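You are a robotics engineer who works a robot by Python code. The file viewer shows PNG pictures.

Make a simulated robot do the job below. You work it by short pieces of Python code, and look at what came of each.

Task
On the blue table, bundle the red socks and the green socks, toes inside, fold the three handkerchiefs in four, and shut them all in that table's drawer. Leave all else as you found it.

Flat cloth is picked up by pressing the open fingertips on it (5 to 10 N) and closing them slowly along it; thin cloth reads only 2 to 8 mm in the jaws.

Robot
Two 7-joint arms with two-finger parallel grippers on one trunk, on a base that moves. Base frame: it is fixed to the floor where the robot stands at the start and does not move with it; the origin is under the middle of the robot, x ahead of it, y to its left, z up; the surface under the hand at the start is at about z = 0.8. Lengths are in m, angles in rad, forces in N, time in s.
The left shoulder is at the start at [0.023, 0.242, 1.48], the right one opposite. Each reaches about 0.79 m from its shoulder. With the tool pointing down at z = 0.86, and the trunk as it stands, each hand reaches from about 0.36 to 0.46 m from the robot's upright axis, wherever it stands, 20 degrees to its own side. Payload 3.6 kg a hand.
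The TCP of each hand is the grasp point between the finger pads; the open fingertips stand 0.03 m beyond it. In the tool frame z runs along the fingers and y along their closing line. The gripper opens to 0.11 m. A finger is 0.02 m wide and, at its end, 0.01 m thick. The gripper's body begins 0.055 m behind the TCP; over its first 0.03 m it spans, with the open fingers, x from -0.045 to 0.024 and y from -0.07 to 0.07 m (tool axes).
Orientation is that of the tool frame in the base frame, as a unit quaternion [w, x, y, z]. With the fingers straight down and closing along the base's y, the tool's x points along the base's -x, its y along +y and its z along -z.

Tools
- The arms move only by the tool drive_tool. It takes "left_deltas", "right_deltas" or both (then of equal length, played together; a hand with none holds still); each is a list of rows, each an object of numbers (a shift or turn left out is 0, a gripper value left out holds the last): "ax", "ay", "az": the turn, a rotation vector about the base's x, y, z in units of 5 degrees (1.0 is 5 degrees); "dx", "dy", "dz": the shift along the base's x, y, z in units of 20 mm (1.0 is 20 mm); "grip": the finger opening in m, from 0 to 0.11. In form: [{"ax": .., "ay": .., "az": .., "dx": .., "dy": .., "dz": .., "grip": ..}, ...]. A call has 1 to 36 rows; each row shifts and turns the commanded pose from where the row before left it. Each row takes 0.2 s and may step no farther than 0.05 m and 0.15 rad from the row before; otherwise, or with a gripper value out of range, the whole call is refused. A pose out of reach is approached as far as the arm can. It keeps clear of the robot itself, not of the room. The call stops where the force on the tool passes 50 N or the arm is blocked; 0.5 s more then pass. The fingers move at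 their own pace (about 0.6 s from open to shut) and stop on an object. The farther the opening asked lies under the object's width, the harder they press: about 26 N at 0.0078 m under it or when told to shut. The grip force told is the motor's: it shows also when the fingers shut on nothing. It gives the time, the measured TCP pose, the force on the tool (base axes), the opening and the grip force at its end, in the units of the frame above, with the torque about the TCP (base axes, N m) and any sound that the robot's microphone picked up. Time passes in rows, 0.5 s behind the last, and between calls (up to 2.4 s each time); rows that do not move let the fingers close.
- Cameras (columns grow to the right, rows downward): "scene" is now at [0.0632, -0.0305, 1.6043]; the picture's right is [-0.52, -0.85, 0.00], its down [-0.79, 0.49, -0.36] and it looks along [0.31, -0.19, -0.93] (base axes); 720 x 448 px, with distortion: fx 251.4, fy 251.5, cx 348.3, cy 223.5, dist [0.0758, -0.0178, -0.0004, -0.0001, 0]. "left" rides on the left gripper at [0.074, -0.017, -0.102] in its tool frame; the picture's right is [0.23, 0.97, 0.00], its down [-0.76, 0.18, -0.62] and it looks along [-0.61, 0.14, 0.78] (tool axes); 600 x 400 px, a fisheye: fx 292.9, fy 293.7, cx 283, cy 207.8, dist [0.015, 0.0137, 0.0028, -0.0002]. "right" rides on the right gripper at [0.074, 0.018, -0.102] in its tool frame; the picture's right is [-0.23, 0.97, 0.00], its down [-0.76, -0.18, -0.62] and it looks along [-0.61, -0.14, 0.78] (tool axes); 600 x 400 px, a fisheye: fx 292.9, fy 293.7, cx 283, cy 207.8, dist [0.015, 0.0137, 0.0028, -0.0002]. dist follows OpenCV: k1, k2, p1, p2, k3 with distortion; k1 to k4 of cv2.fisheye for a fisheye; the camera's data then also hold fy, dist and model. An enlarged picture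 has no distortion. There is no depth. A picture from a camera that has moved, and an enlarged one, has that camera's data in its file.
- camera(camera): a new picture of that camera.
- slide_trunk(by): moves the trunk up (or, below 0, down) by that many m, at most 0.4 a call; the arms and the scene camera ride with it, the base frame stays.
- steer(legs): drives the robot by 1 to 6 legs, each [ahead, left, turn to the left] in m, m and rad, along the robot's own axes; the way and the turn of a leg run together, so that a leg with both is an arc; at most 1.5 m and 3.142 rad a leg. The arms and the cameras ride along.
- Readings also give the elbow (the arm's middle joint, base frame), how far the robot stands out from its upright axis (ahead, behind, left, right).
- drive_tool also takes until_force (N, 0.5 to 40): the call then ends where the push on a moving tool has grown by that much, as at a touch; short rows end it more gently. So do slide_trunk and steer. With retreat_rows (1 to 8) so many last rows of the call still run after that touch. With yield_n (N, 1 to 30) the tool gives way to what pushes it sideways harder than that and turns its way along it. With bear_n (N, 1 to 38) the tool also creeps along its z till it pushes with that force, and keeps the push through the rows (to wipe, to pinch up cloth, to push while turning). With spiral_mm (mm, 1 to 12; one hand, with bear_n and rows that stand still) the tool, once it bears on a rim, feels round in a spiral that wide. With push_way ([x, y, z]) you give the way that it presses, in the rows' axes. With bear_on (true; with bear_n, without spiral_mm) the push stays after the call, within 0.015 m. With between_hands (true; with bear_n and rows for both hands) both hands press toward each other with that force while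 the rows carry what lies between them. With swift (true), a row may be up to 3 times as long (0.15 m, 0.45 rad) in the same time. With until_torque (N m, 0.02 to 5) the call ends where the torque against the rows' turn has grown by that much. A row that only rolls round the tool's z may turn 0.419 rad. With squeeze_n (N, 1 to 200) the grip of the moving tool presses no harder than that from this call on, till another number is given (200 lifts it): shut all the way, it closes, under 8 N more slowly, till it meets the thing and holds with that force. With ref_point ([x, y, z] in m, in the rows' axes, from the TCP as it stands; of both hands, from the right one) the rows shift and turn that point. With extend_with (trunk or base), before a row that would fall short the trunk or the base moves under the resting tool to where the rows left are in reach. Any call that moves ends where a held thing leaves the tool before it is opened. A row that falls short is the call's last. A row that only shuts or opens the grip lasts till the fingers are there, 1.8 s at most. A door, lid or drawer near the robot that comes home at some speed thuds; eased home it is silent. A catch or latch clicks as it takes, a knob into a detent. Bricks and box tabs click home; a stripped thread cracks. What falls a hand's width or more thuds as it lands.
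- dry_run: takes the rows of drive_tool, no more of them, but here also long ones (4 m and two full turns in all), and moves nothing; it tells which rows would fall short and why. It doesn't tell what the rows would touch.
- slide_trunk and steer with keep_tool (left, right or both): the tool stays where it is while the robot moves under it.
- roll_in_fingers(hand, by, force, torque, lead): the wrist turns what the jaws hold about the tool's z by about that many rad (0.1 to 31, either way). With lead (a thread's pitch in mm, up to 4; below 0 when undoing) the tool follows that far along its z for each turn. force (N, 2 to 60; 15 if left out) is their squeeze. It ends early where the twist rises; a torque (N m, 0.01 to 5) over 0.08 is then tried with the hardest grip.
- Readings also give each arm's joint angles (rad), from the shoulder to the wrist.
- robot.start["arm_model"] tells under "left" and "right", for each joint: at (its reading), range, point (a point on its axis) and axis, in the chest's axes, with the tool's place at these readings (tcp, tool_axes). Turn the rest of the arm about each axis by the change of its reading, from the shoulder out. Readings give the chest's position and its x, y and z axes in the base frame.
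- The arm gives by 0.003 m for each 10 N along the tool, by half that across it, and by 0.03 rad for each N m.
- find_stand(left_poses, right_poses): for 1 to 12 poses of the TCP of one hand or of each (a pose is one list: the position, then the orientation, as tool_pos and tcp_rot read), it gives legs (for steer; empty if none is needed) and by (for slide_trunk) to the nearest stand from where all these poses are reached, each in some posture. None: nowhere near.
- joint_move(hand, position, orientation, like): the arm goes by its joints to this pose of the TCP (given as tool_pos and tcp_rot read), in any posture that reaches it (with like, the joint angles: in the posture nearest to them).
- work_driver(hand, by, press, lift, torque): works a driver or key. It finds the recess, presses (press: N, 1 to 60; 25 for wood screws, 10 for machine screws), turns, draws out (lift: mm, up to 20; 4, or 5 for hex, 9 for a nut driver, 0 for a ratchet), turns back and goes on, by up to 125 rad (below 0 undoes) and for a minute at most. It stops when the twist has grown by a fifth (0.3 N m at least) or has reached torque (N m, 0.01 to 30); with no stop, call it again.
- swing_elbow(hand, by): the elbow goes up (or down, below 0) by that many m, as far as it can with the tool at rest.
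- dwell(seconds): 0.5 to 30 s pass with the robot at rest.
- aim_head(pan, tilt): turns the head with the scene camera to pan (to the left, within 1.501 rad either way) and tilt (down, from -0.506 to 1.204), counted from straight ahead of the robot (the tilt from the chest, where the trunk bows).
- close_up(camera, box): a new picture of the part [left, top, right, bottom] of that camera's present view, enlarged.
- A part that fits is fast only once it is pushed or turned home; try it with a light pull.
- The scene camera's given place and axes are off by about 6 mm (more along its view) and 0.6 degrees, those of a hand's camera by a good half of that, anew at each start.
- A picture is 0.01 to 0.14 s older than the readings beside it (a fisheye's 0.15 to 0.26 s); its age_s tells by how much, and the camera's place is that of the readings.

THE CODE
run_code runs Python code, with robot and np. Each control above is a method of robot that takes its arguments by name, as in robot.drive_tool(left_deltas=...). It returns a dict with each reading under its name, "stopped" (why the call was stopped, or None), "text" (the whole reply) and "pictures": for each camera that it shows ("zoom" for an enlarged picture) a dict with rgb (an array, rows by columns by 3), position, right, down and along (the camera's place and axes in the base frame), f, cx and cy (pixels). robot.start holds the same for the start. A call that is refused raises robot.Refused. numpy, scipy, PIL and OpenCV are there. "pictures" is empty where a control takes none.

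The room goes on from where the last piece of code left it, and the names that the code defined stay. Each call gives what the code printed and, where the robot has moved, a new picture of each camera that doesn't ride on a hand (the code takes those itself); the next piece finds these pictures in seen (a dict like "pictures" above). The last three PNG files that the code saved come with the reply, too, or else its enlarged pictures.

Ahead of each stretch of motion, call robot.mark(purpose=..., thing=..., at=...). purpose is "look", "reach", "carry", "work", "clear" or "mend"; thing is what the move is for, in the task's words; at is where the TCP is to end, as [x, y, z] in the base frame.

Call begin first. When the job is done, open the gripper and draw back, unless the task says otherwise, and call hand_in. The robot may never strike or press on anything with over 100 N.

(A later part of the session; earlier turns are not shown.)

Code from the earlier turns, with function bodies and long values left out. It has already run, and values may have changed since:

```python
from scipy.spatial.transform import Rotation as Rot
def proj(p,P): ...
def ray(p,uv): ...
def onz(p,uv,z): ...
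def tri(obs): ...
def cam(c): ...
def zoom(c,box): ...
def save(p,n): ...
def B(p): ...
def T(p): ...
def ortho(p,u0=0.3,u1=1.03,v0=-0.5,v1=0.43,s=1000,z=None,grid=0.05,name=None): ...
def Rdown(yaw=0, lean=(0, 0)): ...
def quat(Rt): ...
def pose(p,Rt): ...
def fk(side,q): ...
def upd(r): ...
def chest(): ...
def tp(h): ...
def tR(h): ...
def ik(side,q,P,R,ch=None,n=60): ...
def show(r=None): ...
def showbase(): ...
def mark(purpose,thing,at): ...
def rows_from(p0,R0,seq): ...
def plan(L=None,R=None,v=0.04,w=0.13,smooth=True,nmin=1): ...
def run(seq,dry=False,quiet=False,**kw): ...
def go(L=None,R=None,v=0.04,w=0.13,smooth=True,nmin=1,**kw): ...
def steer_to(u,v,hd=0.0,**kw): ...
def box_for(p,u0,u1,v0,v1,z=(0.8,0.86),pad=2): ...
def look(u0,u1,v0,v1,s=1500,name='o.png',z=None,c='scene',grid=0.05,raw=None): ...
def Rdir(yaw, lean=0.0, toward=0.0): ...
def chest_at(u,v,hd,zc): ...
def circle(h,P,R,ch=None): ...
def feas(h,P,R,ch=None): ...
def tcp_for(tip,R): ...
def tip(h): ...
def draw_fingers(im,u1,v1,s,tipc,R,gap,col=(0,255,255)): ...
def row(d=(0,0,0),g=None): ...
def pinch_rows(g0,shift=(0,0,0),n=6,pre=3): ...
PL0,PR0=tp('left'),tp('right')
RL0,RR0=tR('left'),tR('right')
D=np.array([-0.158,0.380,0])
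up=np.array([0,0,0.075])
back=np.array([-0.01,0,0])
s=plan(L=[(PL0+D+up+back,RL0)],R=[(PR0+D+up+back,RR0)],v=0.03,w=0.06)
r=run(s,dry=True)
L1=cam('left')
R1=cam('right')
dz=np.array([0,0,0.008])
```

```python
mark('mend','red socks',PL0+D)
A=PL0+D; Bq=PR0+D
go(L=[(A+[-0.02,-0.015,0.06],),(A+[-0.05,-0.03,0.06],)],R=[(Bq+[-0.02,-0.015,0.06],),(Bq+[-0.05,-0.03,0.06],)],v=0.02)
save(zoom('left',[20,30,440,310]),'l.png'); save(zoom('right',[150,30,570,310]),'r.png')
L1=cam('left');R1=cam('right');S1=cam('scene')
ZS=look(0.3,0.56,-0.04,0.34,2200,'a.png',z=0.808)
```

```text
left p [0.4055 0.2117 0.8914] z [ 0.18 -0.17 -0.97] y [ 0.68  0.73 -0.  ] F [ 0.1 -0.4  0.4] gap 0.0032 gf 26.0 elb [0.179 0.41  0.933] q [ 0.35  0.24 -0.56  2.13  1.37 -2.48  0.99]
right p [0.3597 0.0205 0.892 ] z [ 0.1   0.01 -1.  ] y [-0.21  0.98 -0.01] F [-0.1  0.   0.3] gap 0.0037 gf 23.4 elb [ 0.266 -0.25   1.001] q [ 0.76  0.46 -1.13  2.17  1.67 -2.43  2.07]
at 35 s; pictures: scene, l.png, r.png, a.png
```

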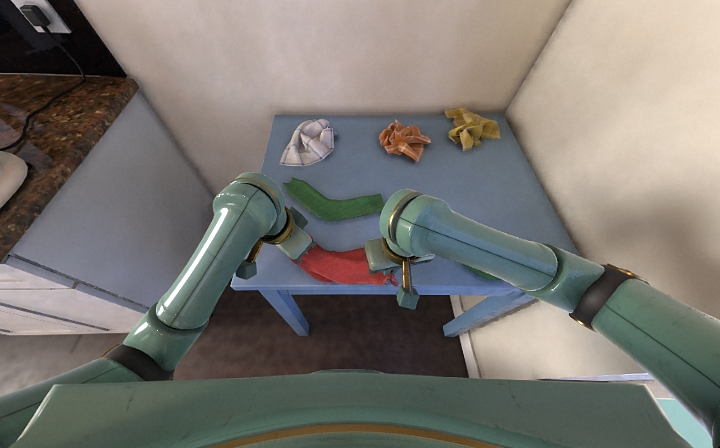

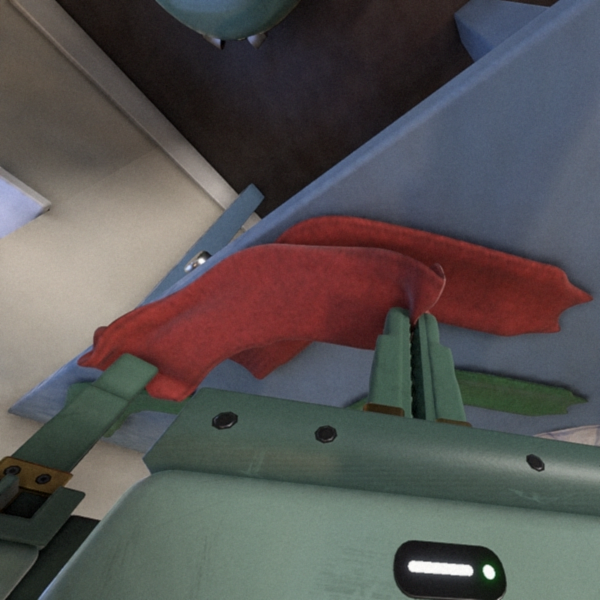

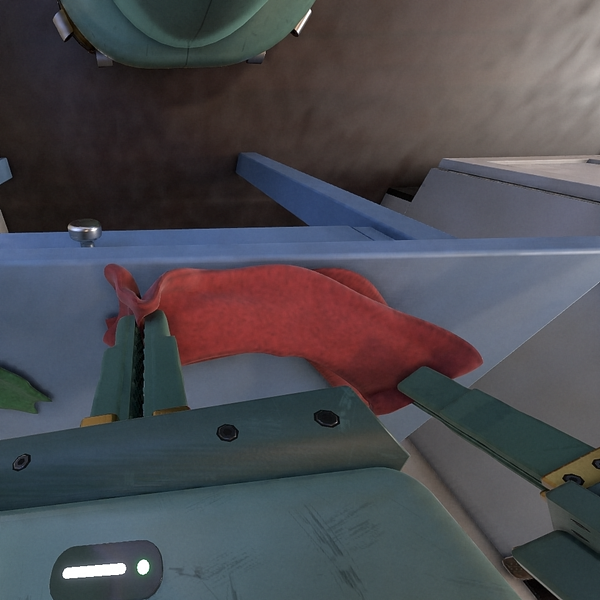

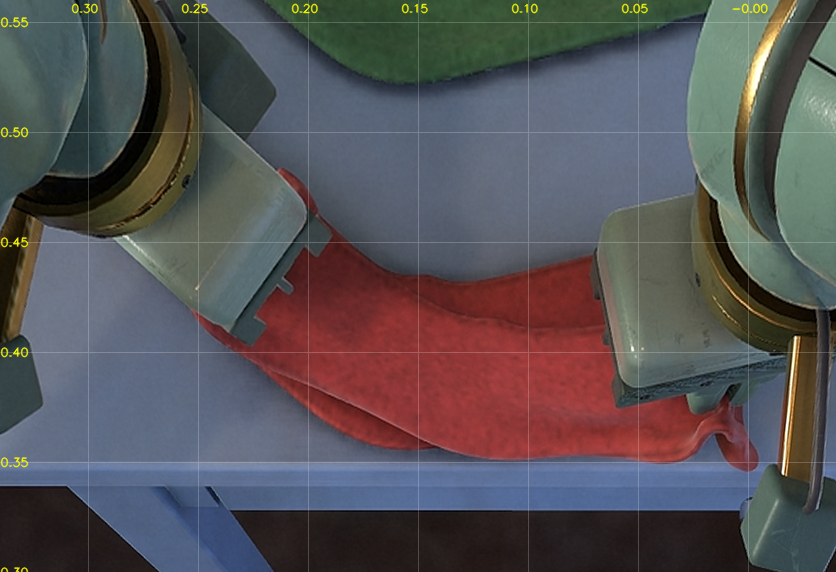

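```python
mark('carry','red socks',PL0+D)
go(L=[(A+[-0.04,-0.022,0.04],),(A+[0.004,0.0,0.018],)],R=[(Bq+[-0.04,-0.03,0.04],),(Bq+[0.004,0.0,0.012],)],v=0.012)
save(zoom('left',[20,30,440,310]),'l.png'); save(zoom('right',[150,30,570,310]),'r.png')
ZS=look(0.3,0.56,-0.04,0.34,2200,'a.png',z=0.808)
```

```text
left p [0.459  0.2422 0.849 ] z [ 0.19 -0.17 -0.97] y [0.68 0.74 0.  ] F [ 0.  -0.5  0.2] gap 0.003 gf 26.1 elb [0.19  0.421 0.94 ] q [ 0.39  0.27 -0.49  1.89  1.18 -2.15  0.62]
right p [0.4142 0.0513 0.8446] z [ 0.1   0.01 -0.99] y [-0.21  0.98 -0.01] F [-0.   0.1  0.2] gap 0.0037 gf 24.0 elb [ 0.266 -0.203  0.982] q [ 0.72  0.31 -1.08  1.84  1.4  -2.23  1.73]
at 37 s; pictures: scene, l.png, r.png, a.png
```

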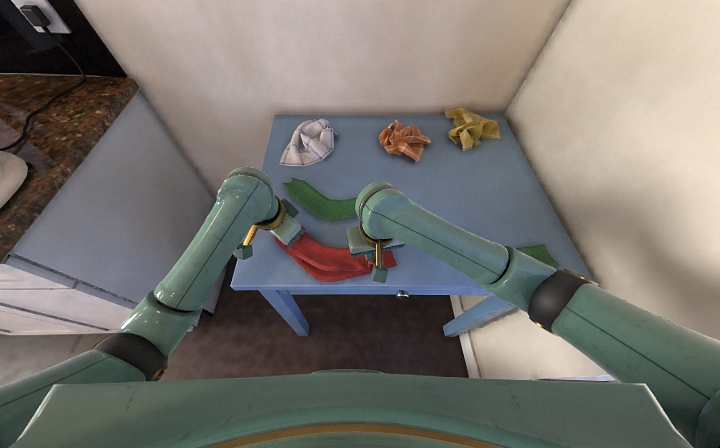

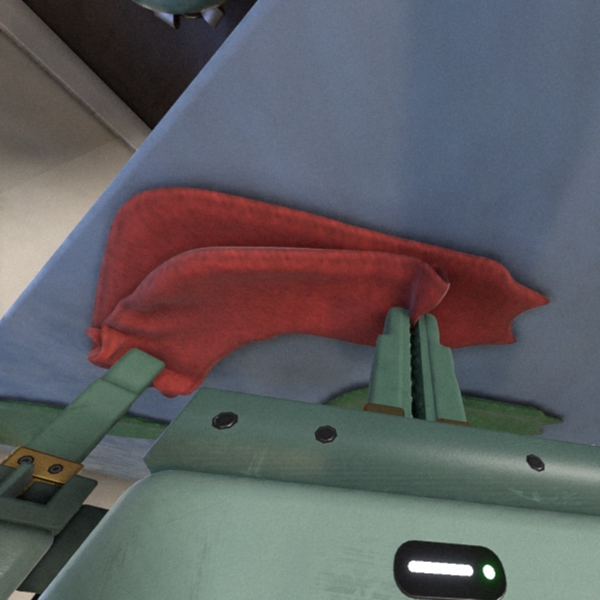

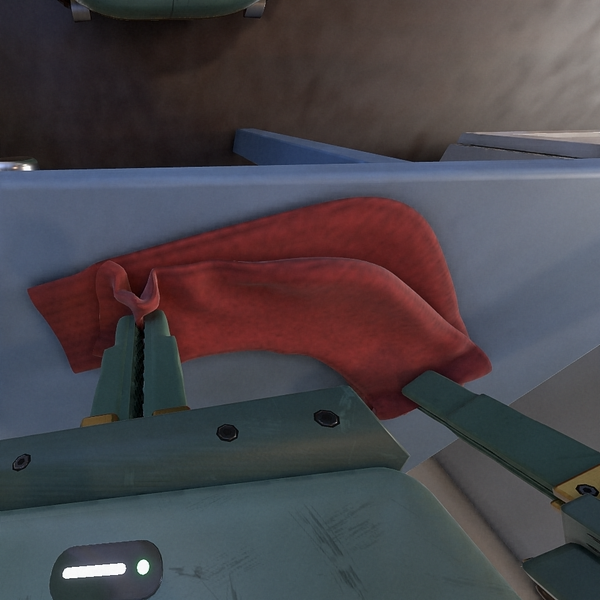

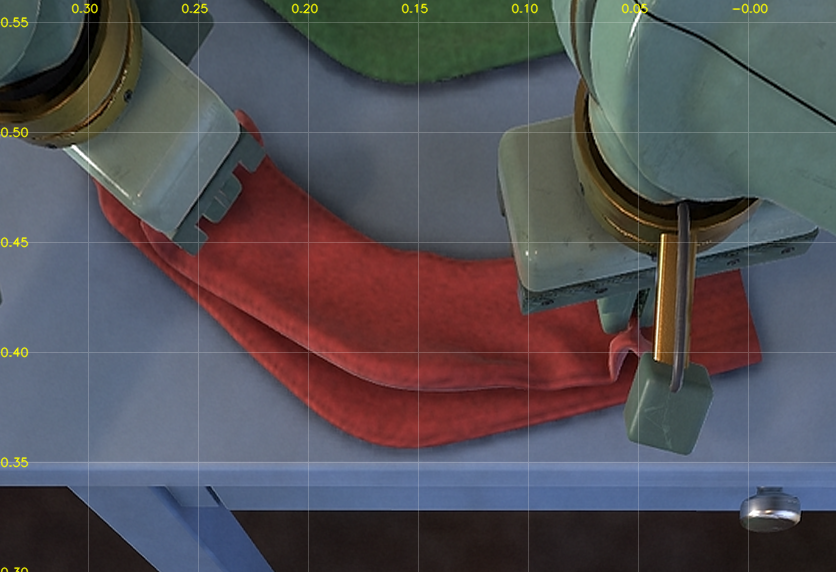

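```python
mark('clear','red socks',tp('left')+[0,0,0.08])
pl,pr=tp('left'),tp('right'); yl=RL0[:,1]; yr=-RR0[:,1]
Lw=[(pl+yl*0.004*k+[0,0,-0.001*k],None,0.012*k) for k in(1,2,3,4)]+[(pl+yl*0.02+[0,0,0.03],),(pl+[0.0,0.04,0.09],)]
Rw=[(pr+yr*0.004*k+[0,0,-0.0005*k],None,0.012*k) for k in(1,2,3,4)]+[(pr+yr*0.02+[0,0,0.03],),(pr+[0.0,-0.09,0.09],)]
go(L=Lw,R=Rw,v=0.03)
save(zoom('left',[20,30,440,310]),'l.png'); save(zoom('right',[150,30,570,310]),'r.png')
L1=cam('left');R1=cam('right')
ZS=look(0.3,0.56,-0.04,0.34,2200,'a.png',z=0.808)
```

```text
left p [0.4589 0.2823 0.9392] z [ 0.19 -0.17 -0.97] y [0.68 0.74 0.  ] F [ 0.2 -0.2  0. ] gap 0.0481 gf 0.1 elb [0.231 0.478 0.981] q [ 0.57  0.46 -0.49  2.07  1.68 -2.45  0.98]
right p [ 0.4139 -0.0387  0.9342] z [ 0.1   0.01 -1.  ] y [-0.21  0.98 -0.01] F [ 0.1  0.  -0.1] gap 0.0476 gf 0.1 elb [ 0.276 -0.291  1.038] q [ 0.86  0.6  -0.98  2.13  1.83 -2.41  1.89]
at 40 s; pictures: scene, l.png, r.png, a.png
```

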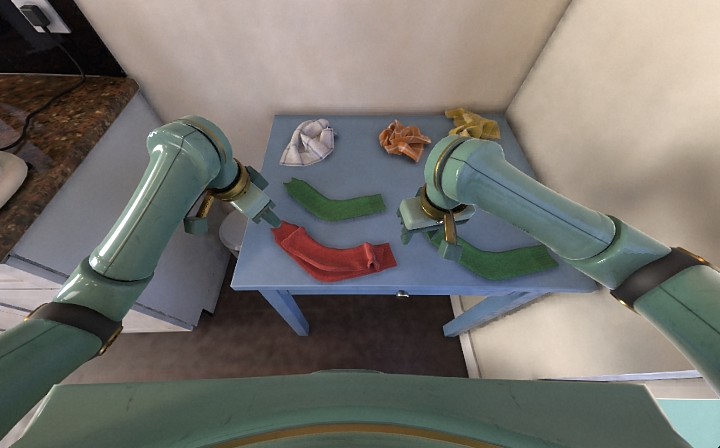

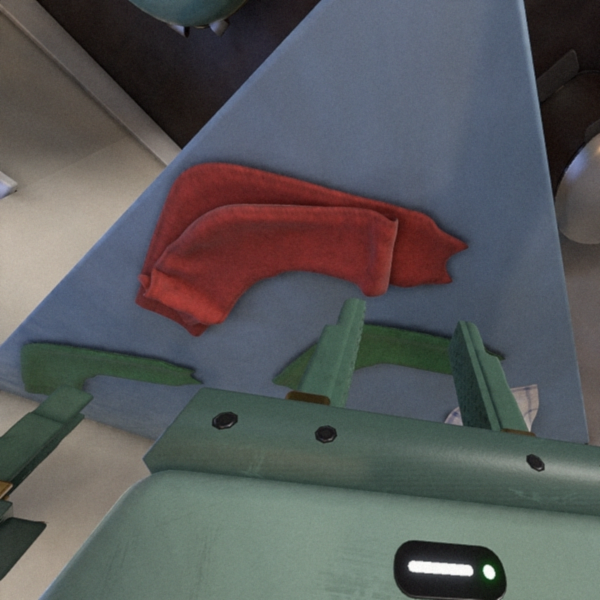

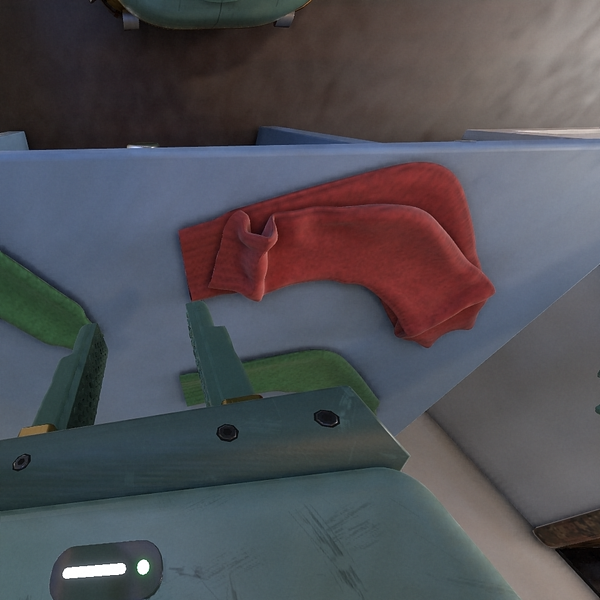

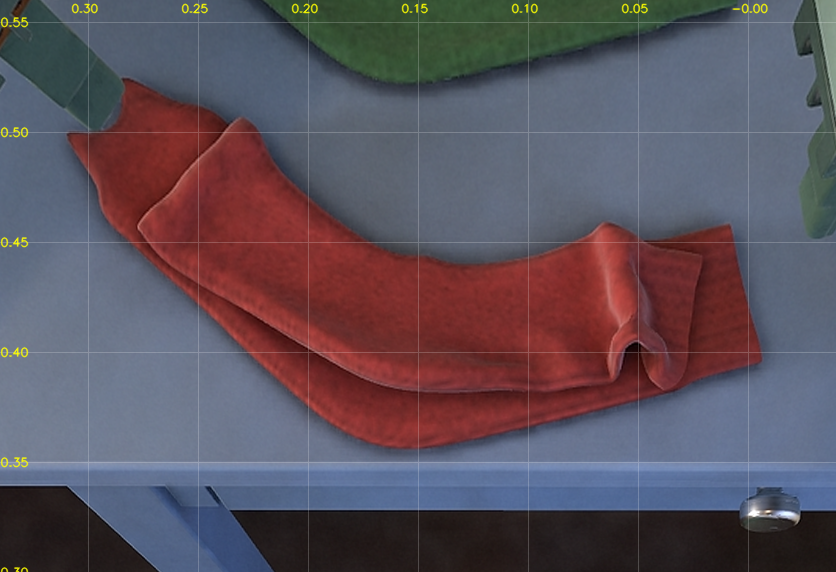

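```python
im=ortho(L1,0.33,0.56,-0.04,0.34,2200,0.806)
e=np.array([0.67,0.742,0]); g0=0.072
RL=Rot.from_rotvec(np.cross([0,0,1],e)*0.05).as_matrix()@Rdir(-0.74,0.12,-0.74)
print(RL[:,1])
c=np.array([0.503,0.290,0.805])-e*(0.066-g0/2)
draw_fingers(im,0.56,0.34,2200,c,RL,g0); save(im,'a.png')
```

```text
[ 0.6735  0.7375 -0.05  ]
at 40 s; pictures: a.png
```

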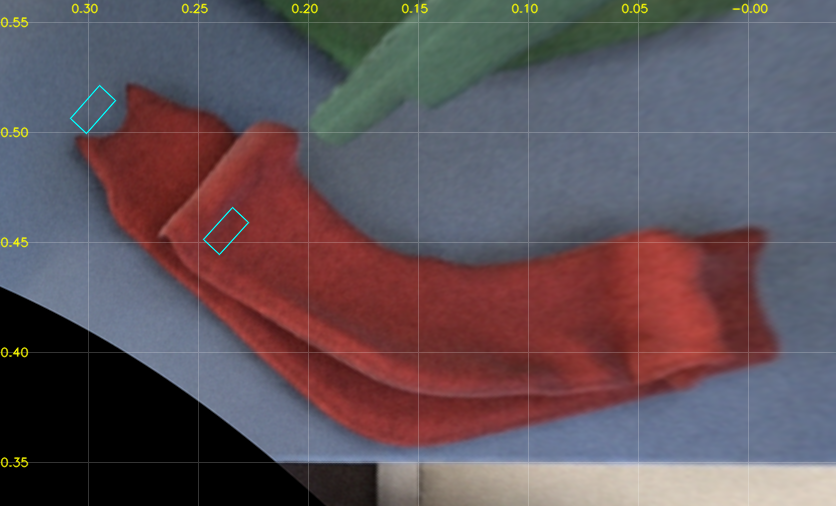

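```python
c=c+np.array([-0.001,-0.002,0])
mark('reach','red socks',tcp_for(c,RL))
go(L=[(tcp_for(c+[0,0,0.035],RL),RL,g0),(tcp_for(c+[0,0,0.008],RL),)],v=[0.035,0.015])
r=upd(robot.drive_tool(left_deltas=[{}]*5,bear_n=7)); show(r); print(tip('left'))
mark('work','red socks',tp('left'))
r=upd(robot.drive_tool(left_deltas=pinch_rows(g0,-0.03*e,n=8,pre=1),bear_n=7)); show(r); print(tip('left'))
save(zoom('left',[140,50,440,250]),'l.png'); save(zoom('right',[300,60,570,270]),'r.png')
```

```text
left p [0.4808 0.2689 0.8425] z [ 0.05 -0.12 -0.99] y [ 0.67  0.74 -0.05] F [ 0.4 -0.4  0.4] gap 0.072 gf 0.0 elb [0.228 0.432 0.96 ] q [ 0.53  0.31 -0.52  1.71  1.38 -2.26  0.67]
right p [ 0.414  -0.0386  0.934 ] z [ 0.1   0.01 -1.  ] y [-0.21  0.98 -0.01] F [ 0.1  0.  -0.1] gap 0.0476 gf 0.0 elb [ 0.276 -0.291  1.038] q [ 0.86  0.6  -0.98  2.13  1.84 -2.41  1.9 ]
left p [0.4812 0.268  0.8319] z [ 0.05 -0.12 -0.99] y [ 0.67  0.74 -0.05] F [-0.5  0.9  3.8] gap 0.072 gf 0.0 elb [0.225 0.43  0.958] q [ 0.52  0.3  -0.52  1.68  1.33 -2.21  0.63]
right p [ 0.4137 -0.0386  0.9342] z [ 0.1   0.01 -1.  ] y [-0.21  0.98 -0.01] F [ 0.  -0.1 -0.1] gap 0.0476 gf 0.0 elb [ 0.277 -0.291  1.038] q [ 0.86  0.6  -0.98  2.13  1.84 -2.41  1.9 ]
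[0.4828 0.2644 0.8022]
left p [0.462  0.2465 0.8328] z [ 0.06 -0.12 -0.99] y [ 0.67  0.74 -0.05] F [1.5 1.  6.3] gap 0.0064 gf 25.6 elb [0.216 0.424 0.952] q [ 0.49  0.29 -0.56  1.75  1.32 -2.24  0.71]
right p [ 0.4137 -0.0386  0.9341] z [ 0.1   0.01 -1.  ] y [-0.21  0.98 -0.01] F [ 0.1  0.  -0.1] gap 0.0476 gf 0.1 elb [ 0.277 -0.291  1.038] q [ 0.86  0.6  -0.98  2.13  1.84 -2.41  1.9 ]
[0.4637 0.2429 0.8031]
at 46 s; pictures: scene, l.png, r.png
```

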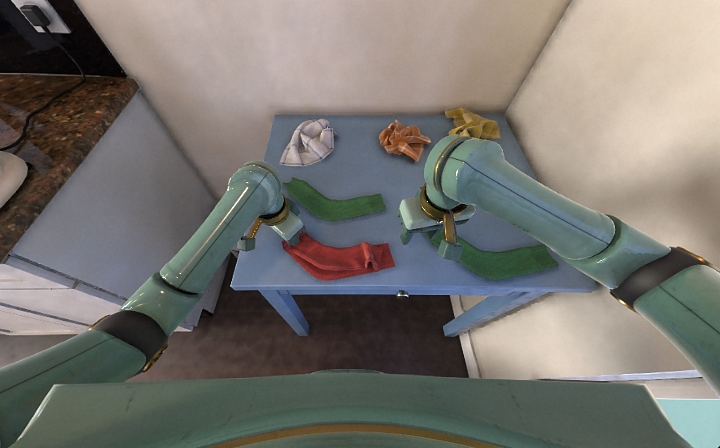

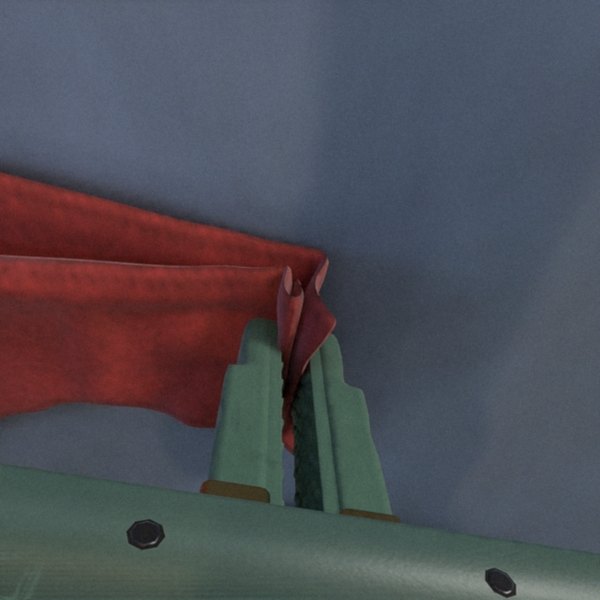

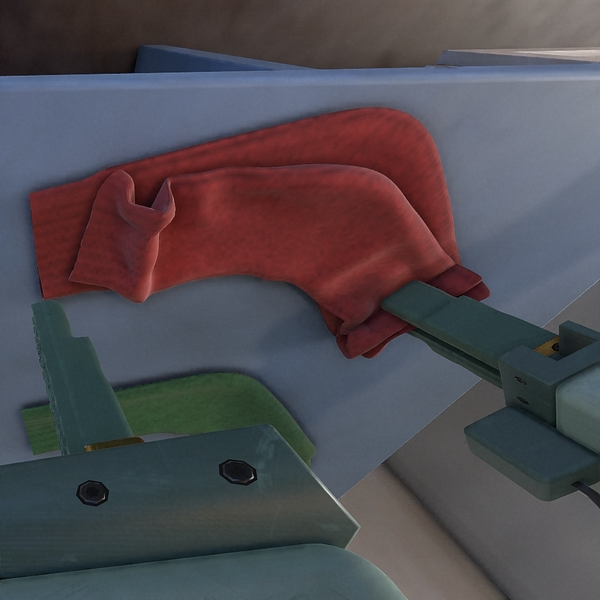

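```python
def Rfold(yaw,tilt,lean=0.1):
    # tilt>0: fingers point toward tool +y (horizontal)
    R=Rdir(yaw,lean,yaw); y=Rdown(yaw)[:,1]
    return Rot.from_rotvec(np.cross([0,0,-1.],y)*tilt).as_matrix()@R
R1_=Rfold(-0.68,0.15); R2_=Rfold(-0.55,0.4); R3_=Rfold(-0.45,0.6)
print(R3_[:,2],R3_[:,1])
Lw=[(tcp_for([0.452,0.232,0.835],R1_),R1_),(tcp_for([0.432,0.205,0.85],R2_),R2_),(tcp_for([0.416,0.178,0.842],R3_),R3_),(tcp_for([0.412,0.170,0.828],R3_),R3_)]
pr=tp('right'); RRn=Rdir(0.2,0.1,0.2)
Rw=[(pr+[0.01,-0.04,0],None,0.06),(pr+[0.02,-0.07,-0.005],),(pr+[0.025,-0.085,-0.01],),(pr+[0.025,-0.085,-0.015],)]
print(feas('right',Rw[-1][0],RRn)); print(feas('left',Lw[-1][0],R3_))
mark('work','red socks',Lw[-1][0])
s=plan(L=Lw,R=Rw,v=0.02,w=0.11)
r=run(s,dry=True)
if 'every row' in r['text']: run(s)
save(zoom('left',[100,30,480,280]),'l.png'); save(zoom('right',[300,40,590,270]),'r.png')
ZS=look(0.3,0.56,-0.04,0.34,2200,'a.png',z=0.808)
```

```text
[ 0.3343  0.4625 -0.8212] [0.359  0.7432 0.5646]
r d=0.359 worst=-0.371 err=0.000 elb=[ 0.23 -0.33  1.03] q=[ 0.68  0.75 -0.73  2.06  1.74 -2.28  1.51]
l d=0.439 worst=0.041 err=0.000 elb=[0.17 0.29 0.93] q=[ 0.35 -0.11 -0.9   1.71  0.74 -2.84  1.46]
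dry 10 every row is in reach
left p [0.4013 0.1559 0.8502] z [ 0.34  0.46 -0.82] y [0.36 0.75 0.56] F [0.3 0.  0.2] gap 0.0064 gf 26.2 elb [0.172 0.294 0.93 ] q [ 0.35 -0.11 -0.9   1.71  0.72 -2.81  1.44]
right p [ 0.4394 -0.1235  0.9188] z [ 0.1   0.01 -1.  ] y [-0.21  0.98 -0.01] F [ 0.3 -0.1  0.1] gap 0.0596 gf 0.0 elb [ 0.232 -0.334  1.037] q [ 0.7   0.76 -0.75  2.06  1.74 -2.27  1.52]
at 50 s; pictures: scene, l.png, r.png, a.png
```

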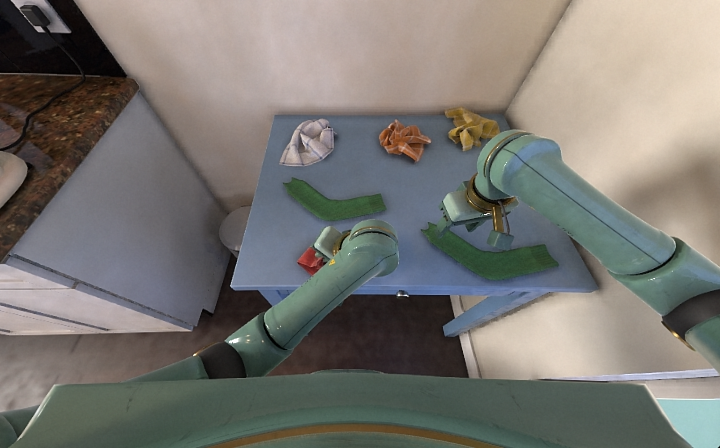

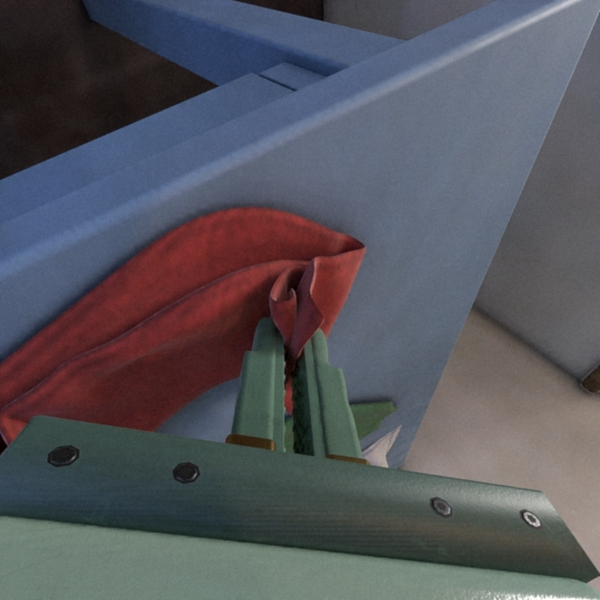

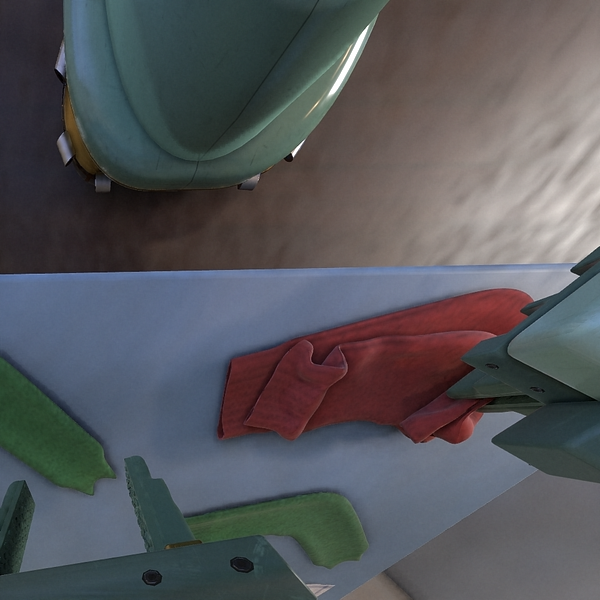

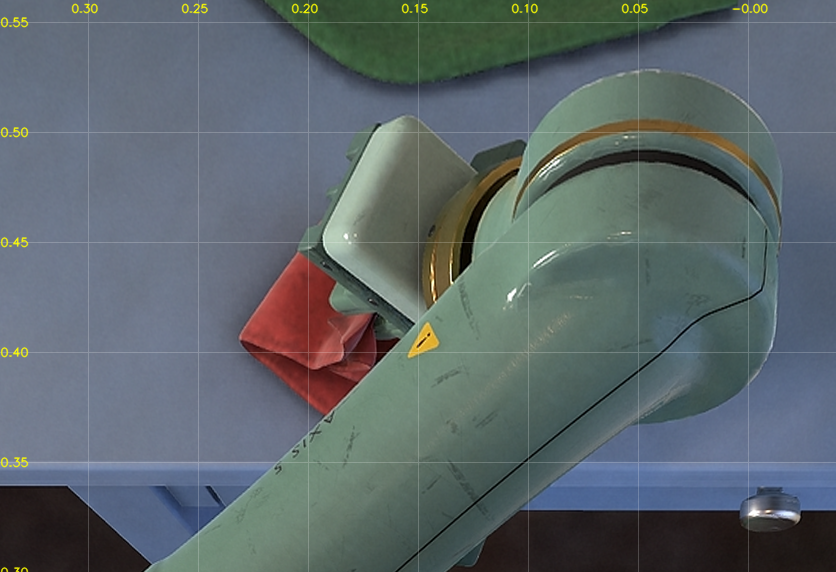

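```python
t=tip('left'); d=np.array([-0.15,-0.99,0])
R4=Rfold(-0.4,0.5); R5=Rfold(-0.35,0.35); R6=Rfold(-0.2,0.0)
Lw=[(tcp_for(t+d*0.006+[0,0,0.004],R3_),R3_,0.028),(tcp_for(t+d*0.022+[0,0,0.006],R4),R4),(tcp_for(t+d*0.045+[0,0,0.012],R5),R5),(tcp_for(t+d*0.05+[0,0,0.05],R5),R5),(tcp_for([0.45,0.22,0.92],R6),R6)]
mark('clear','red socks',Lw[-1][0])
s=plan(L=Lw,v=[0.004,0.012,0.015,0.03,0.04],w=0.13)
r=run(s,dry=True)
if 'every row' in r['text']: run(s)
save(zoom('left',[50,10,480,280]),'l.png'); save(zoom('right',[300,40,590,270]),'r.png')
R1=cam('right')
ZS=look(0.3,0.56,-0.04,0.34,2200,'a.png',z=0.808)
```

```text
dry 12 left hand would fall short: row 2, 3, 4, 5, 6, 7, 8, 12 (row 2: the arm would meet the robot's body; short by 0.004 m and 0.0 rad; another posture of the arm reaches the last pose; with extend_with the robot looks for a place from which the rows are in reach)
at 52 s; pictures: scene, l.png, r.png, a.png
```

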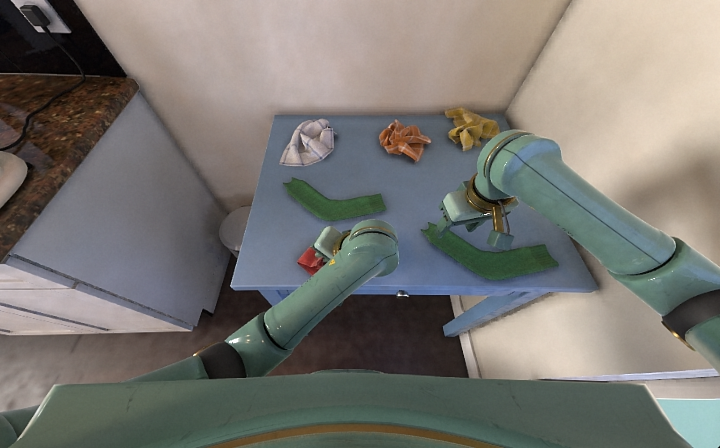

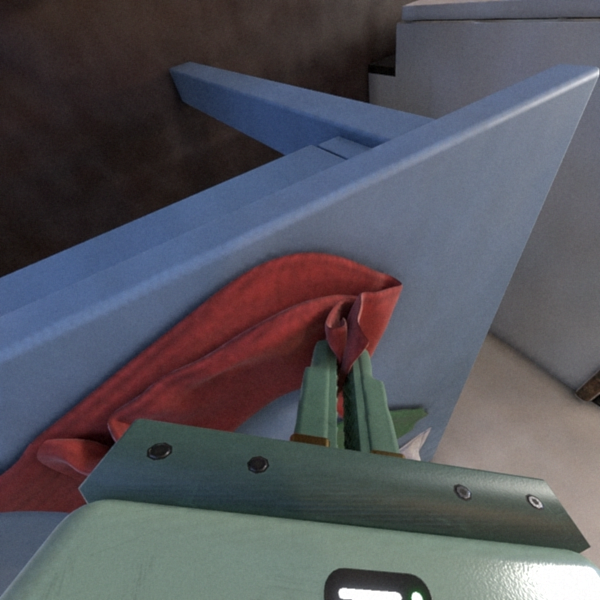

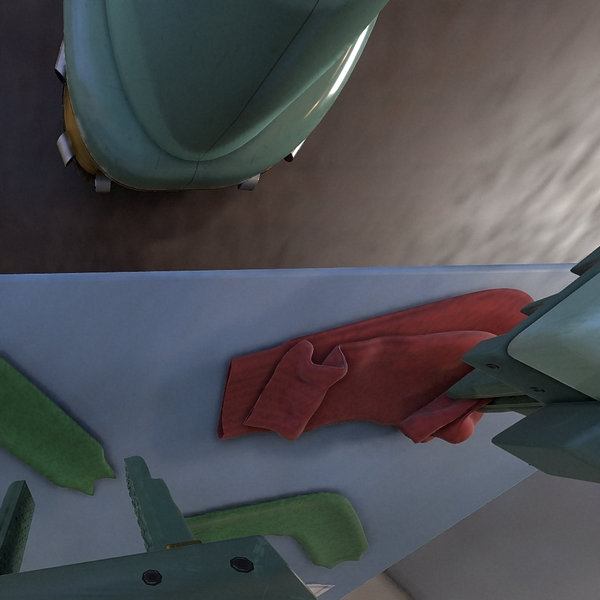

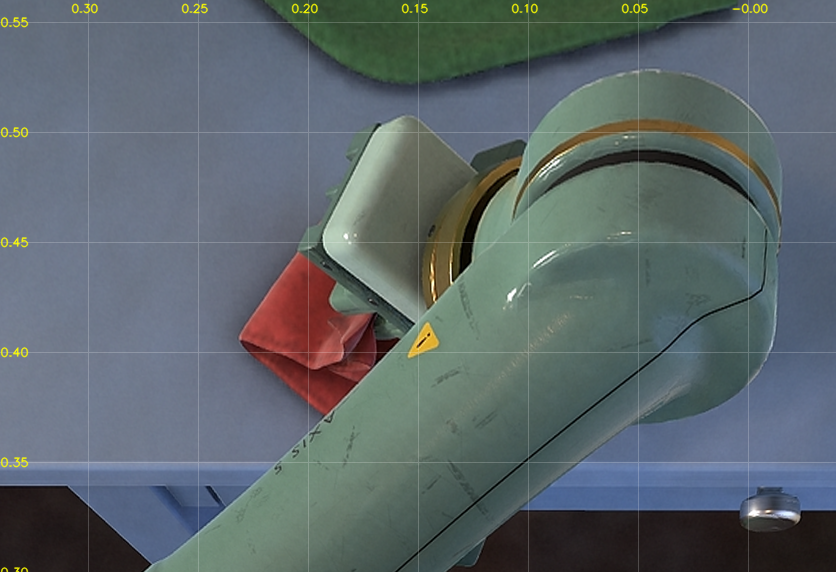

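```python
mark('clear','red socks',Lw[-1][0])
r=upd(robot.swing_elbow(hand='left',by=0.08)); show(r)
s=plan(L=Lw,v=[0.004,0.012,0.015,0.03,0.04],w=0.13)
r=run(s,dry=True)
if 'every row' in r['text']: run(s)
save(zoom('left',[50,10,480,280]),'l.png'); save(zoom('right',[300,40,590,270]),'r.png')
R1=cam('right')
ZS=look(0.3,0.56,-0.04,0.34,2200,'a.png',z=0.808)
```

```text
left p [0.4008 0.1557 0.85  ] z [ 0.34  0.46 -0.82] y [0.36 0.74 0.56] F [0.1 0.2 0.4] gap 0.0064 gf 26.7 elb [0.171 0.294 0.93 ] q [ 0.35 -0.11 -0.9   1.71  0.72 -2.81  1.44]
right p [ 0.4394 -0.1234  0.9189] z [ 0.1   0.01 -0.99] y [-0.21  0.98 -0.01] F [ 0.2 -0.2  0.2] gap 0.0596 gf 0.1 elb [ 0.232 -0.334  1.037] q [ 0.7   0.76 -0.75  2.06  1.74 -2.28  1.52]
dry 12 left hand would fall short: row 2, 3, 4, 5, 6, 7, 8, 12 (row 2: the arm would meet the robot's body; short by 0.004 m and 0.0 rad; another posture of the arm reaches the last pose; with extend_with the robot looks for a place from which the rows are in reach)
at 55 s; pictures: scene, l.png, r.png, a.png
```

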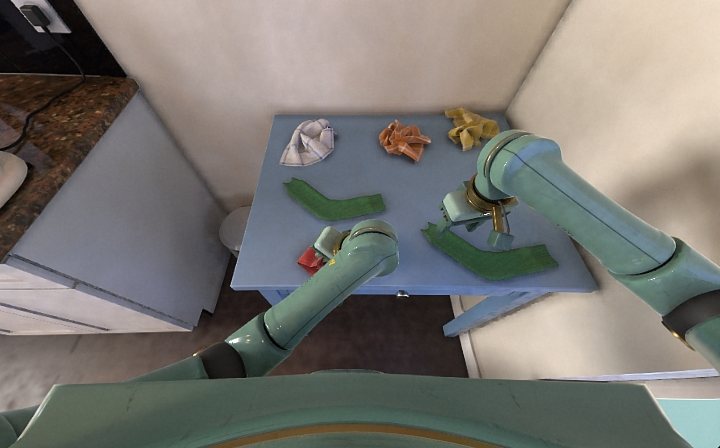

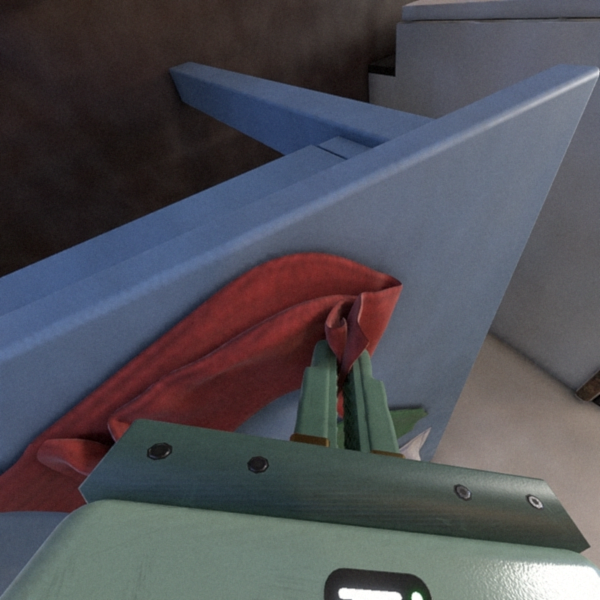

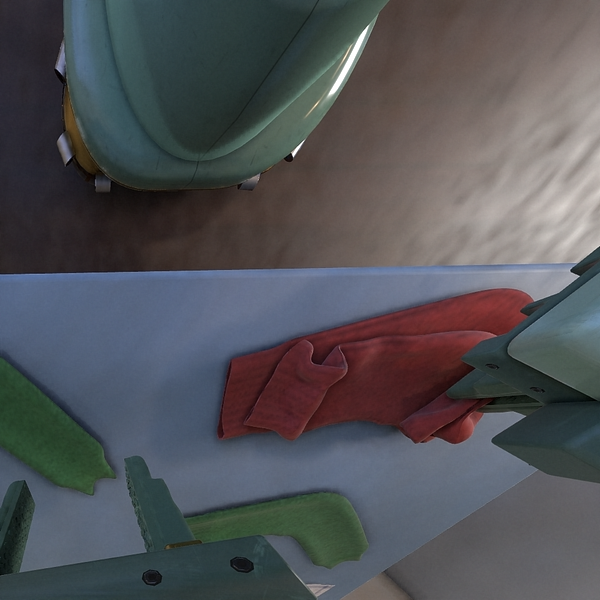

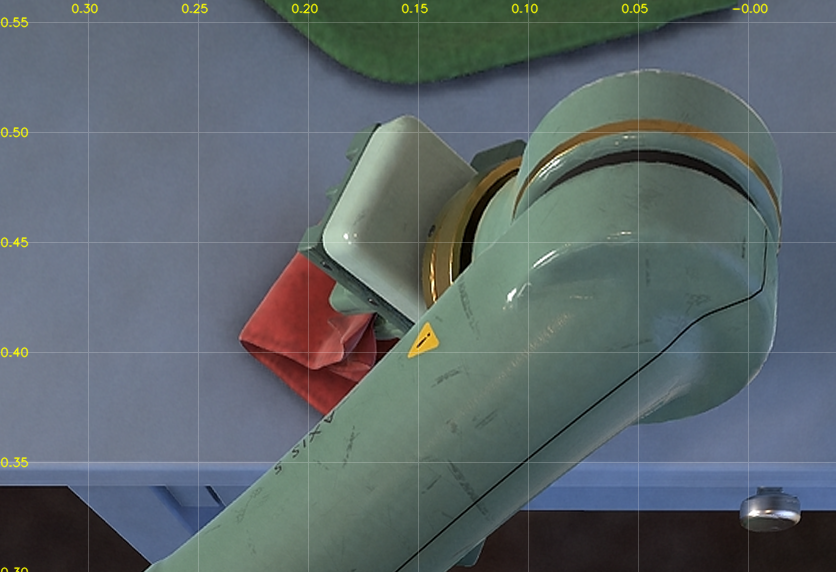

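```python
t=tip('left')
for a,b,c_ in ((0.52,0.38,0.2),(0.45,0.3,0.1)):
    R3b=Rfold(-0.45,a);R4=Rfold(-0.45,b); R5=Rfold(-0.45,c_); R6=Rfold(-0.4,0.0,0.2)
    Lw=[(tcp_for(t+d*0.006+[0,0,0.002],R3b),R3b,0.026),(tcp_for(t+d*0.022+[0,0,0.002],R4),R4),(tcp_for(t+d*0.045+[0,0,0.006],R5),R5),(tcp_for(t+d*0.048+[0.01,0,0.04],R5),R5),(tcp_for([0.47,0.25,0.89],R6),R6)]
    s=plan(L=Lw,v=[0.004,0.012,0.015,0.03,0.04],w=0.13)
    r=run(s,dry=True)
    if 'every row' in r['text']: run(s); break
save(zoom('left',[50,10,480,280]),'l.png'); save(zoom('right',[300,40,590,270]),'r.png')
R1=cam('right')
ZS=look(0.3,0.56,-0.04,0.34,2200,'a.png',z=0.808)
```

```text
dry 12 left hand would fall short: row 7 (row 7: the arm would meet the robot's body; short by 0.012 m and 0.0 rad; another posture of the arm reaches the last pose; with extend_with the robot looks for a place from which the rows are in reach)
dry 12 left hand would fall short: row 7 (row 7: the arm would meet the robot's body; short by 0.005 m and 0.0 rad; another posture of the arm reaches the last pose; with extend_with the robot looks for a place from which the rows are in reach)
at 59 s; pictures: scene, l.png, r.png, a.png
```

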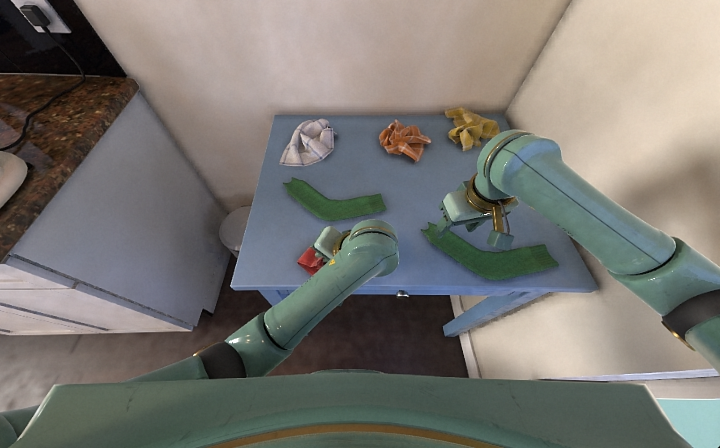

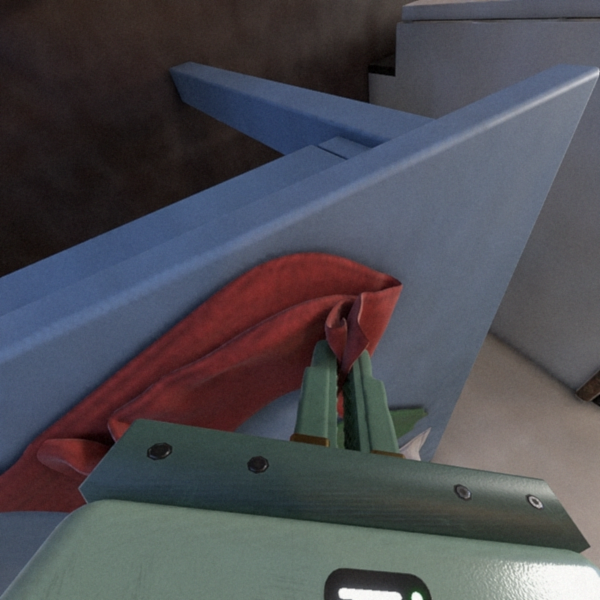

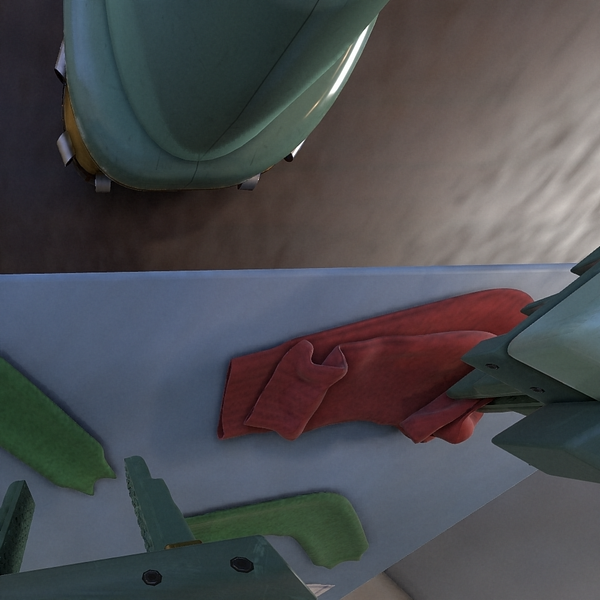

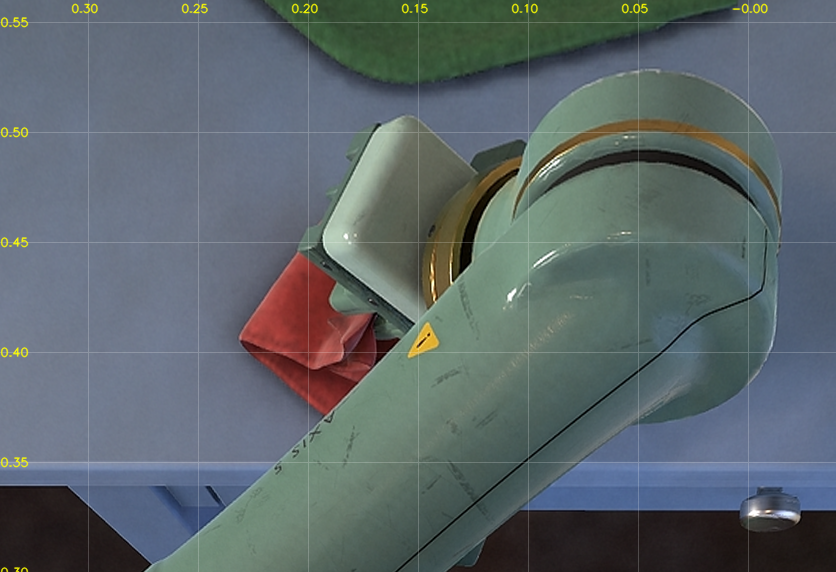

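```python
run(s)
save(zoom('left',[50,10,480,280]),'l.png'); save(zoom('right',[300,40,590,270]),'r.png')
R1=cam('right')
ZS=look(0.3,0.56,-0.04,0.34,2200,'a.png',z=0.808)
```

```text
left p [0.4048 0.1228 0.8729] z [ 0.13  0.05 -0.99] y [0.43 0.9  0.1 ] F [-0.  -0.2  0.3] gap 0.0265 gf 0.0 elb [0.184 0.286 0.936] q [ 0.38 -0.14 -0.69  1.82  1.18 -2.81  1.46]
right p [ 0.4397 -0.1236  0.9187] z [ 0.1   0.01 -0.99] y [-0.21  0.98 -0.01] F [0.3 0.  0. ] gap 0.0596 gf 0.1 elb [ 0.232 -0.332  1.037] q [ 0.7   0.76 -0.75  2.06  1.73 -2.27  1.51]
at 63 s; pictures: scene, l.png, r.png, a.png
```

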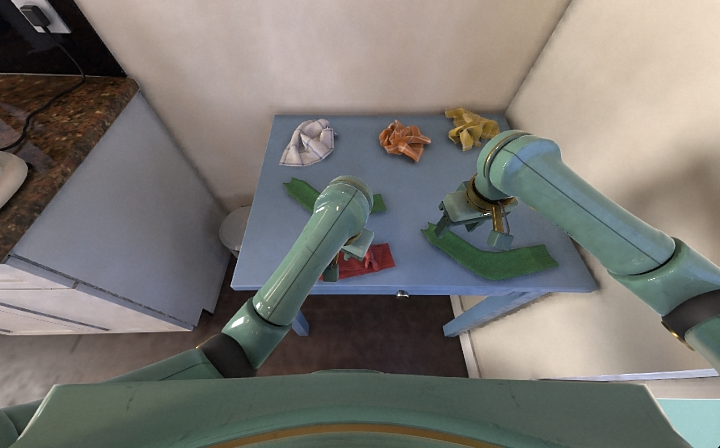

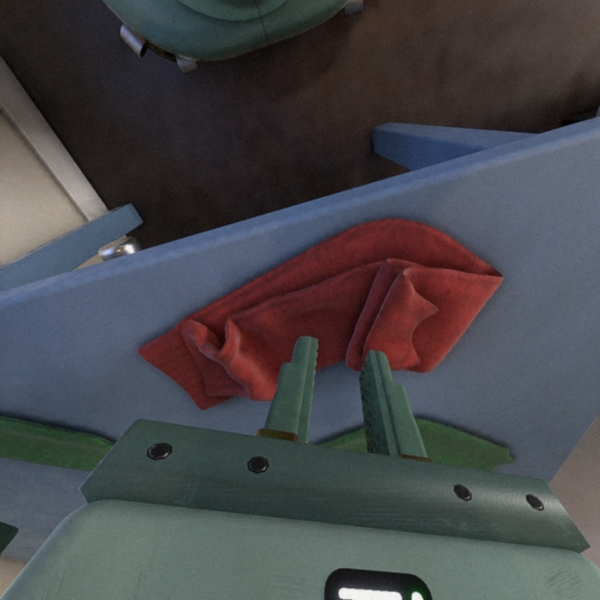

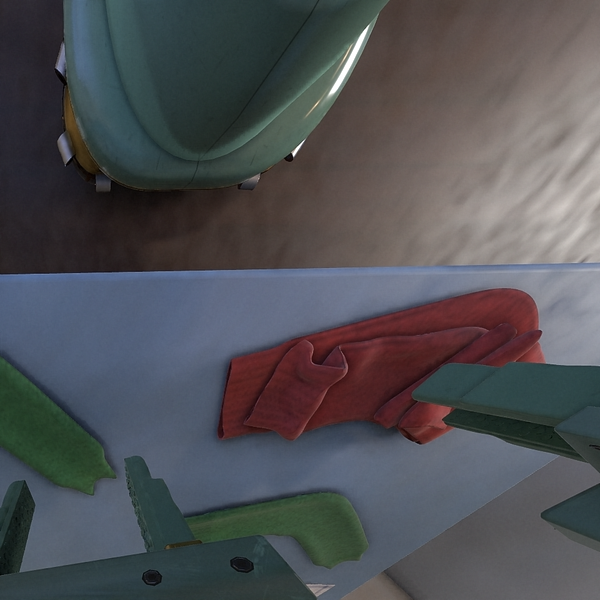

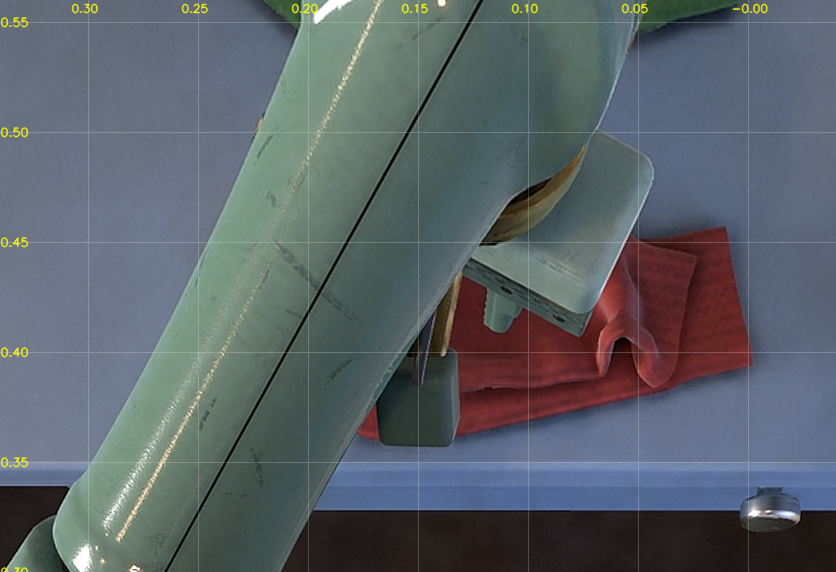

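```python
L1=cam('left'); ortho(L1,0.33,0.56,-0.04,0.34,2200,0.81,name='b.png')
def run(seq,dry=False,quiet=False,**kw):
    rows={h+'_deltas':rows_from(tp(h),tR(h),s) for h,s in seq.items()}
    n=len(next(iter(rows.values())))
    if dry:
        k=int(np.ceil(n/36))
        if k>1: rows={h+'_deltas':rows_from(tp(h),tR(h),s[::-1][::k][::-1]) for h,s in seq.items()}
        r=robot.dry_run(**rows); print('dry',n,r['text'][:260]); return r
    for i in range(0,n,36):
        r=upd(robot.drive_tool(**{k:v[i:i+36] for k,v in rows.items()},**kw))
        if r.get('stopped'): break
        if 'short' in r['text']: print([l for l in r['text'].split('\n') if 'short' in l]); break
    err=max(np.linalg.norm(tp(h)-s[-1][0]) for h,s in seq.items())
    if err>0.004 and not kw.get('bear_n'): print('END ERROR %.3f'%err)
    if not quiet or r.get('stopped'): show(r)
    return r
def trygo(L=None,R=None,v=0.04,w=0.13,smooth=True,nmin=1,**kw):
    s=plan(L,R,v,w,smooth,nmin); r=run(s,dry=True)
    if 'every row' in r['text']: return run(s,**kw)
    return None
for yaw in (-0.7,):
  for tilt in (0,0.2):
    R=Rfold(yaw,tilt,0.0); print(feas('right',tcp_for([0.43,0.205,0.805],R),R))
Lw=[([0.43,0.2,0.90],Rfold(-0.5,0.0,0.15),0.05),([0.47,0.38,0.95],Rfold(-0.7,0,0.2))]
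Rw=[([0.43,-0.08,0.92],None,0.036),([0.425,0.12,0.90],Rfold(-0.4,0,0))]
go(L=Lw,R=Rw,dry=True)
go(L=Lw+[(None,),(None,)],R=Rw+[([0.43,0.205,0.88],Rfold(-0.7,0.05,0)),([0.43,0.205,0.83],)],dry=True)
```

```text
r d=0.525 worst=-0.068 err=0.000 elb=[ 0.29 -0.05  1.01] q=[ 0.85 -0.18 -1.13  1.22  1.31 -2.11  2.56]
r d=0.487 worst=-0.110 err=0.000 elb=[ 0.27 -0.08  0.98] q=[ 0.71 -0.09 -1.07  1.45  1.08 -1.97  2.46]
dry 9 every row is in reach
dry 14 every row is in reach
at 63 s; pictures: scene, b.png
```

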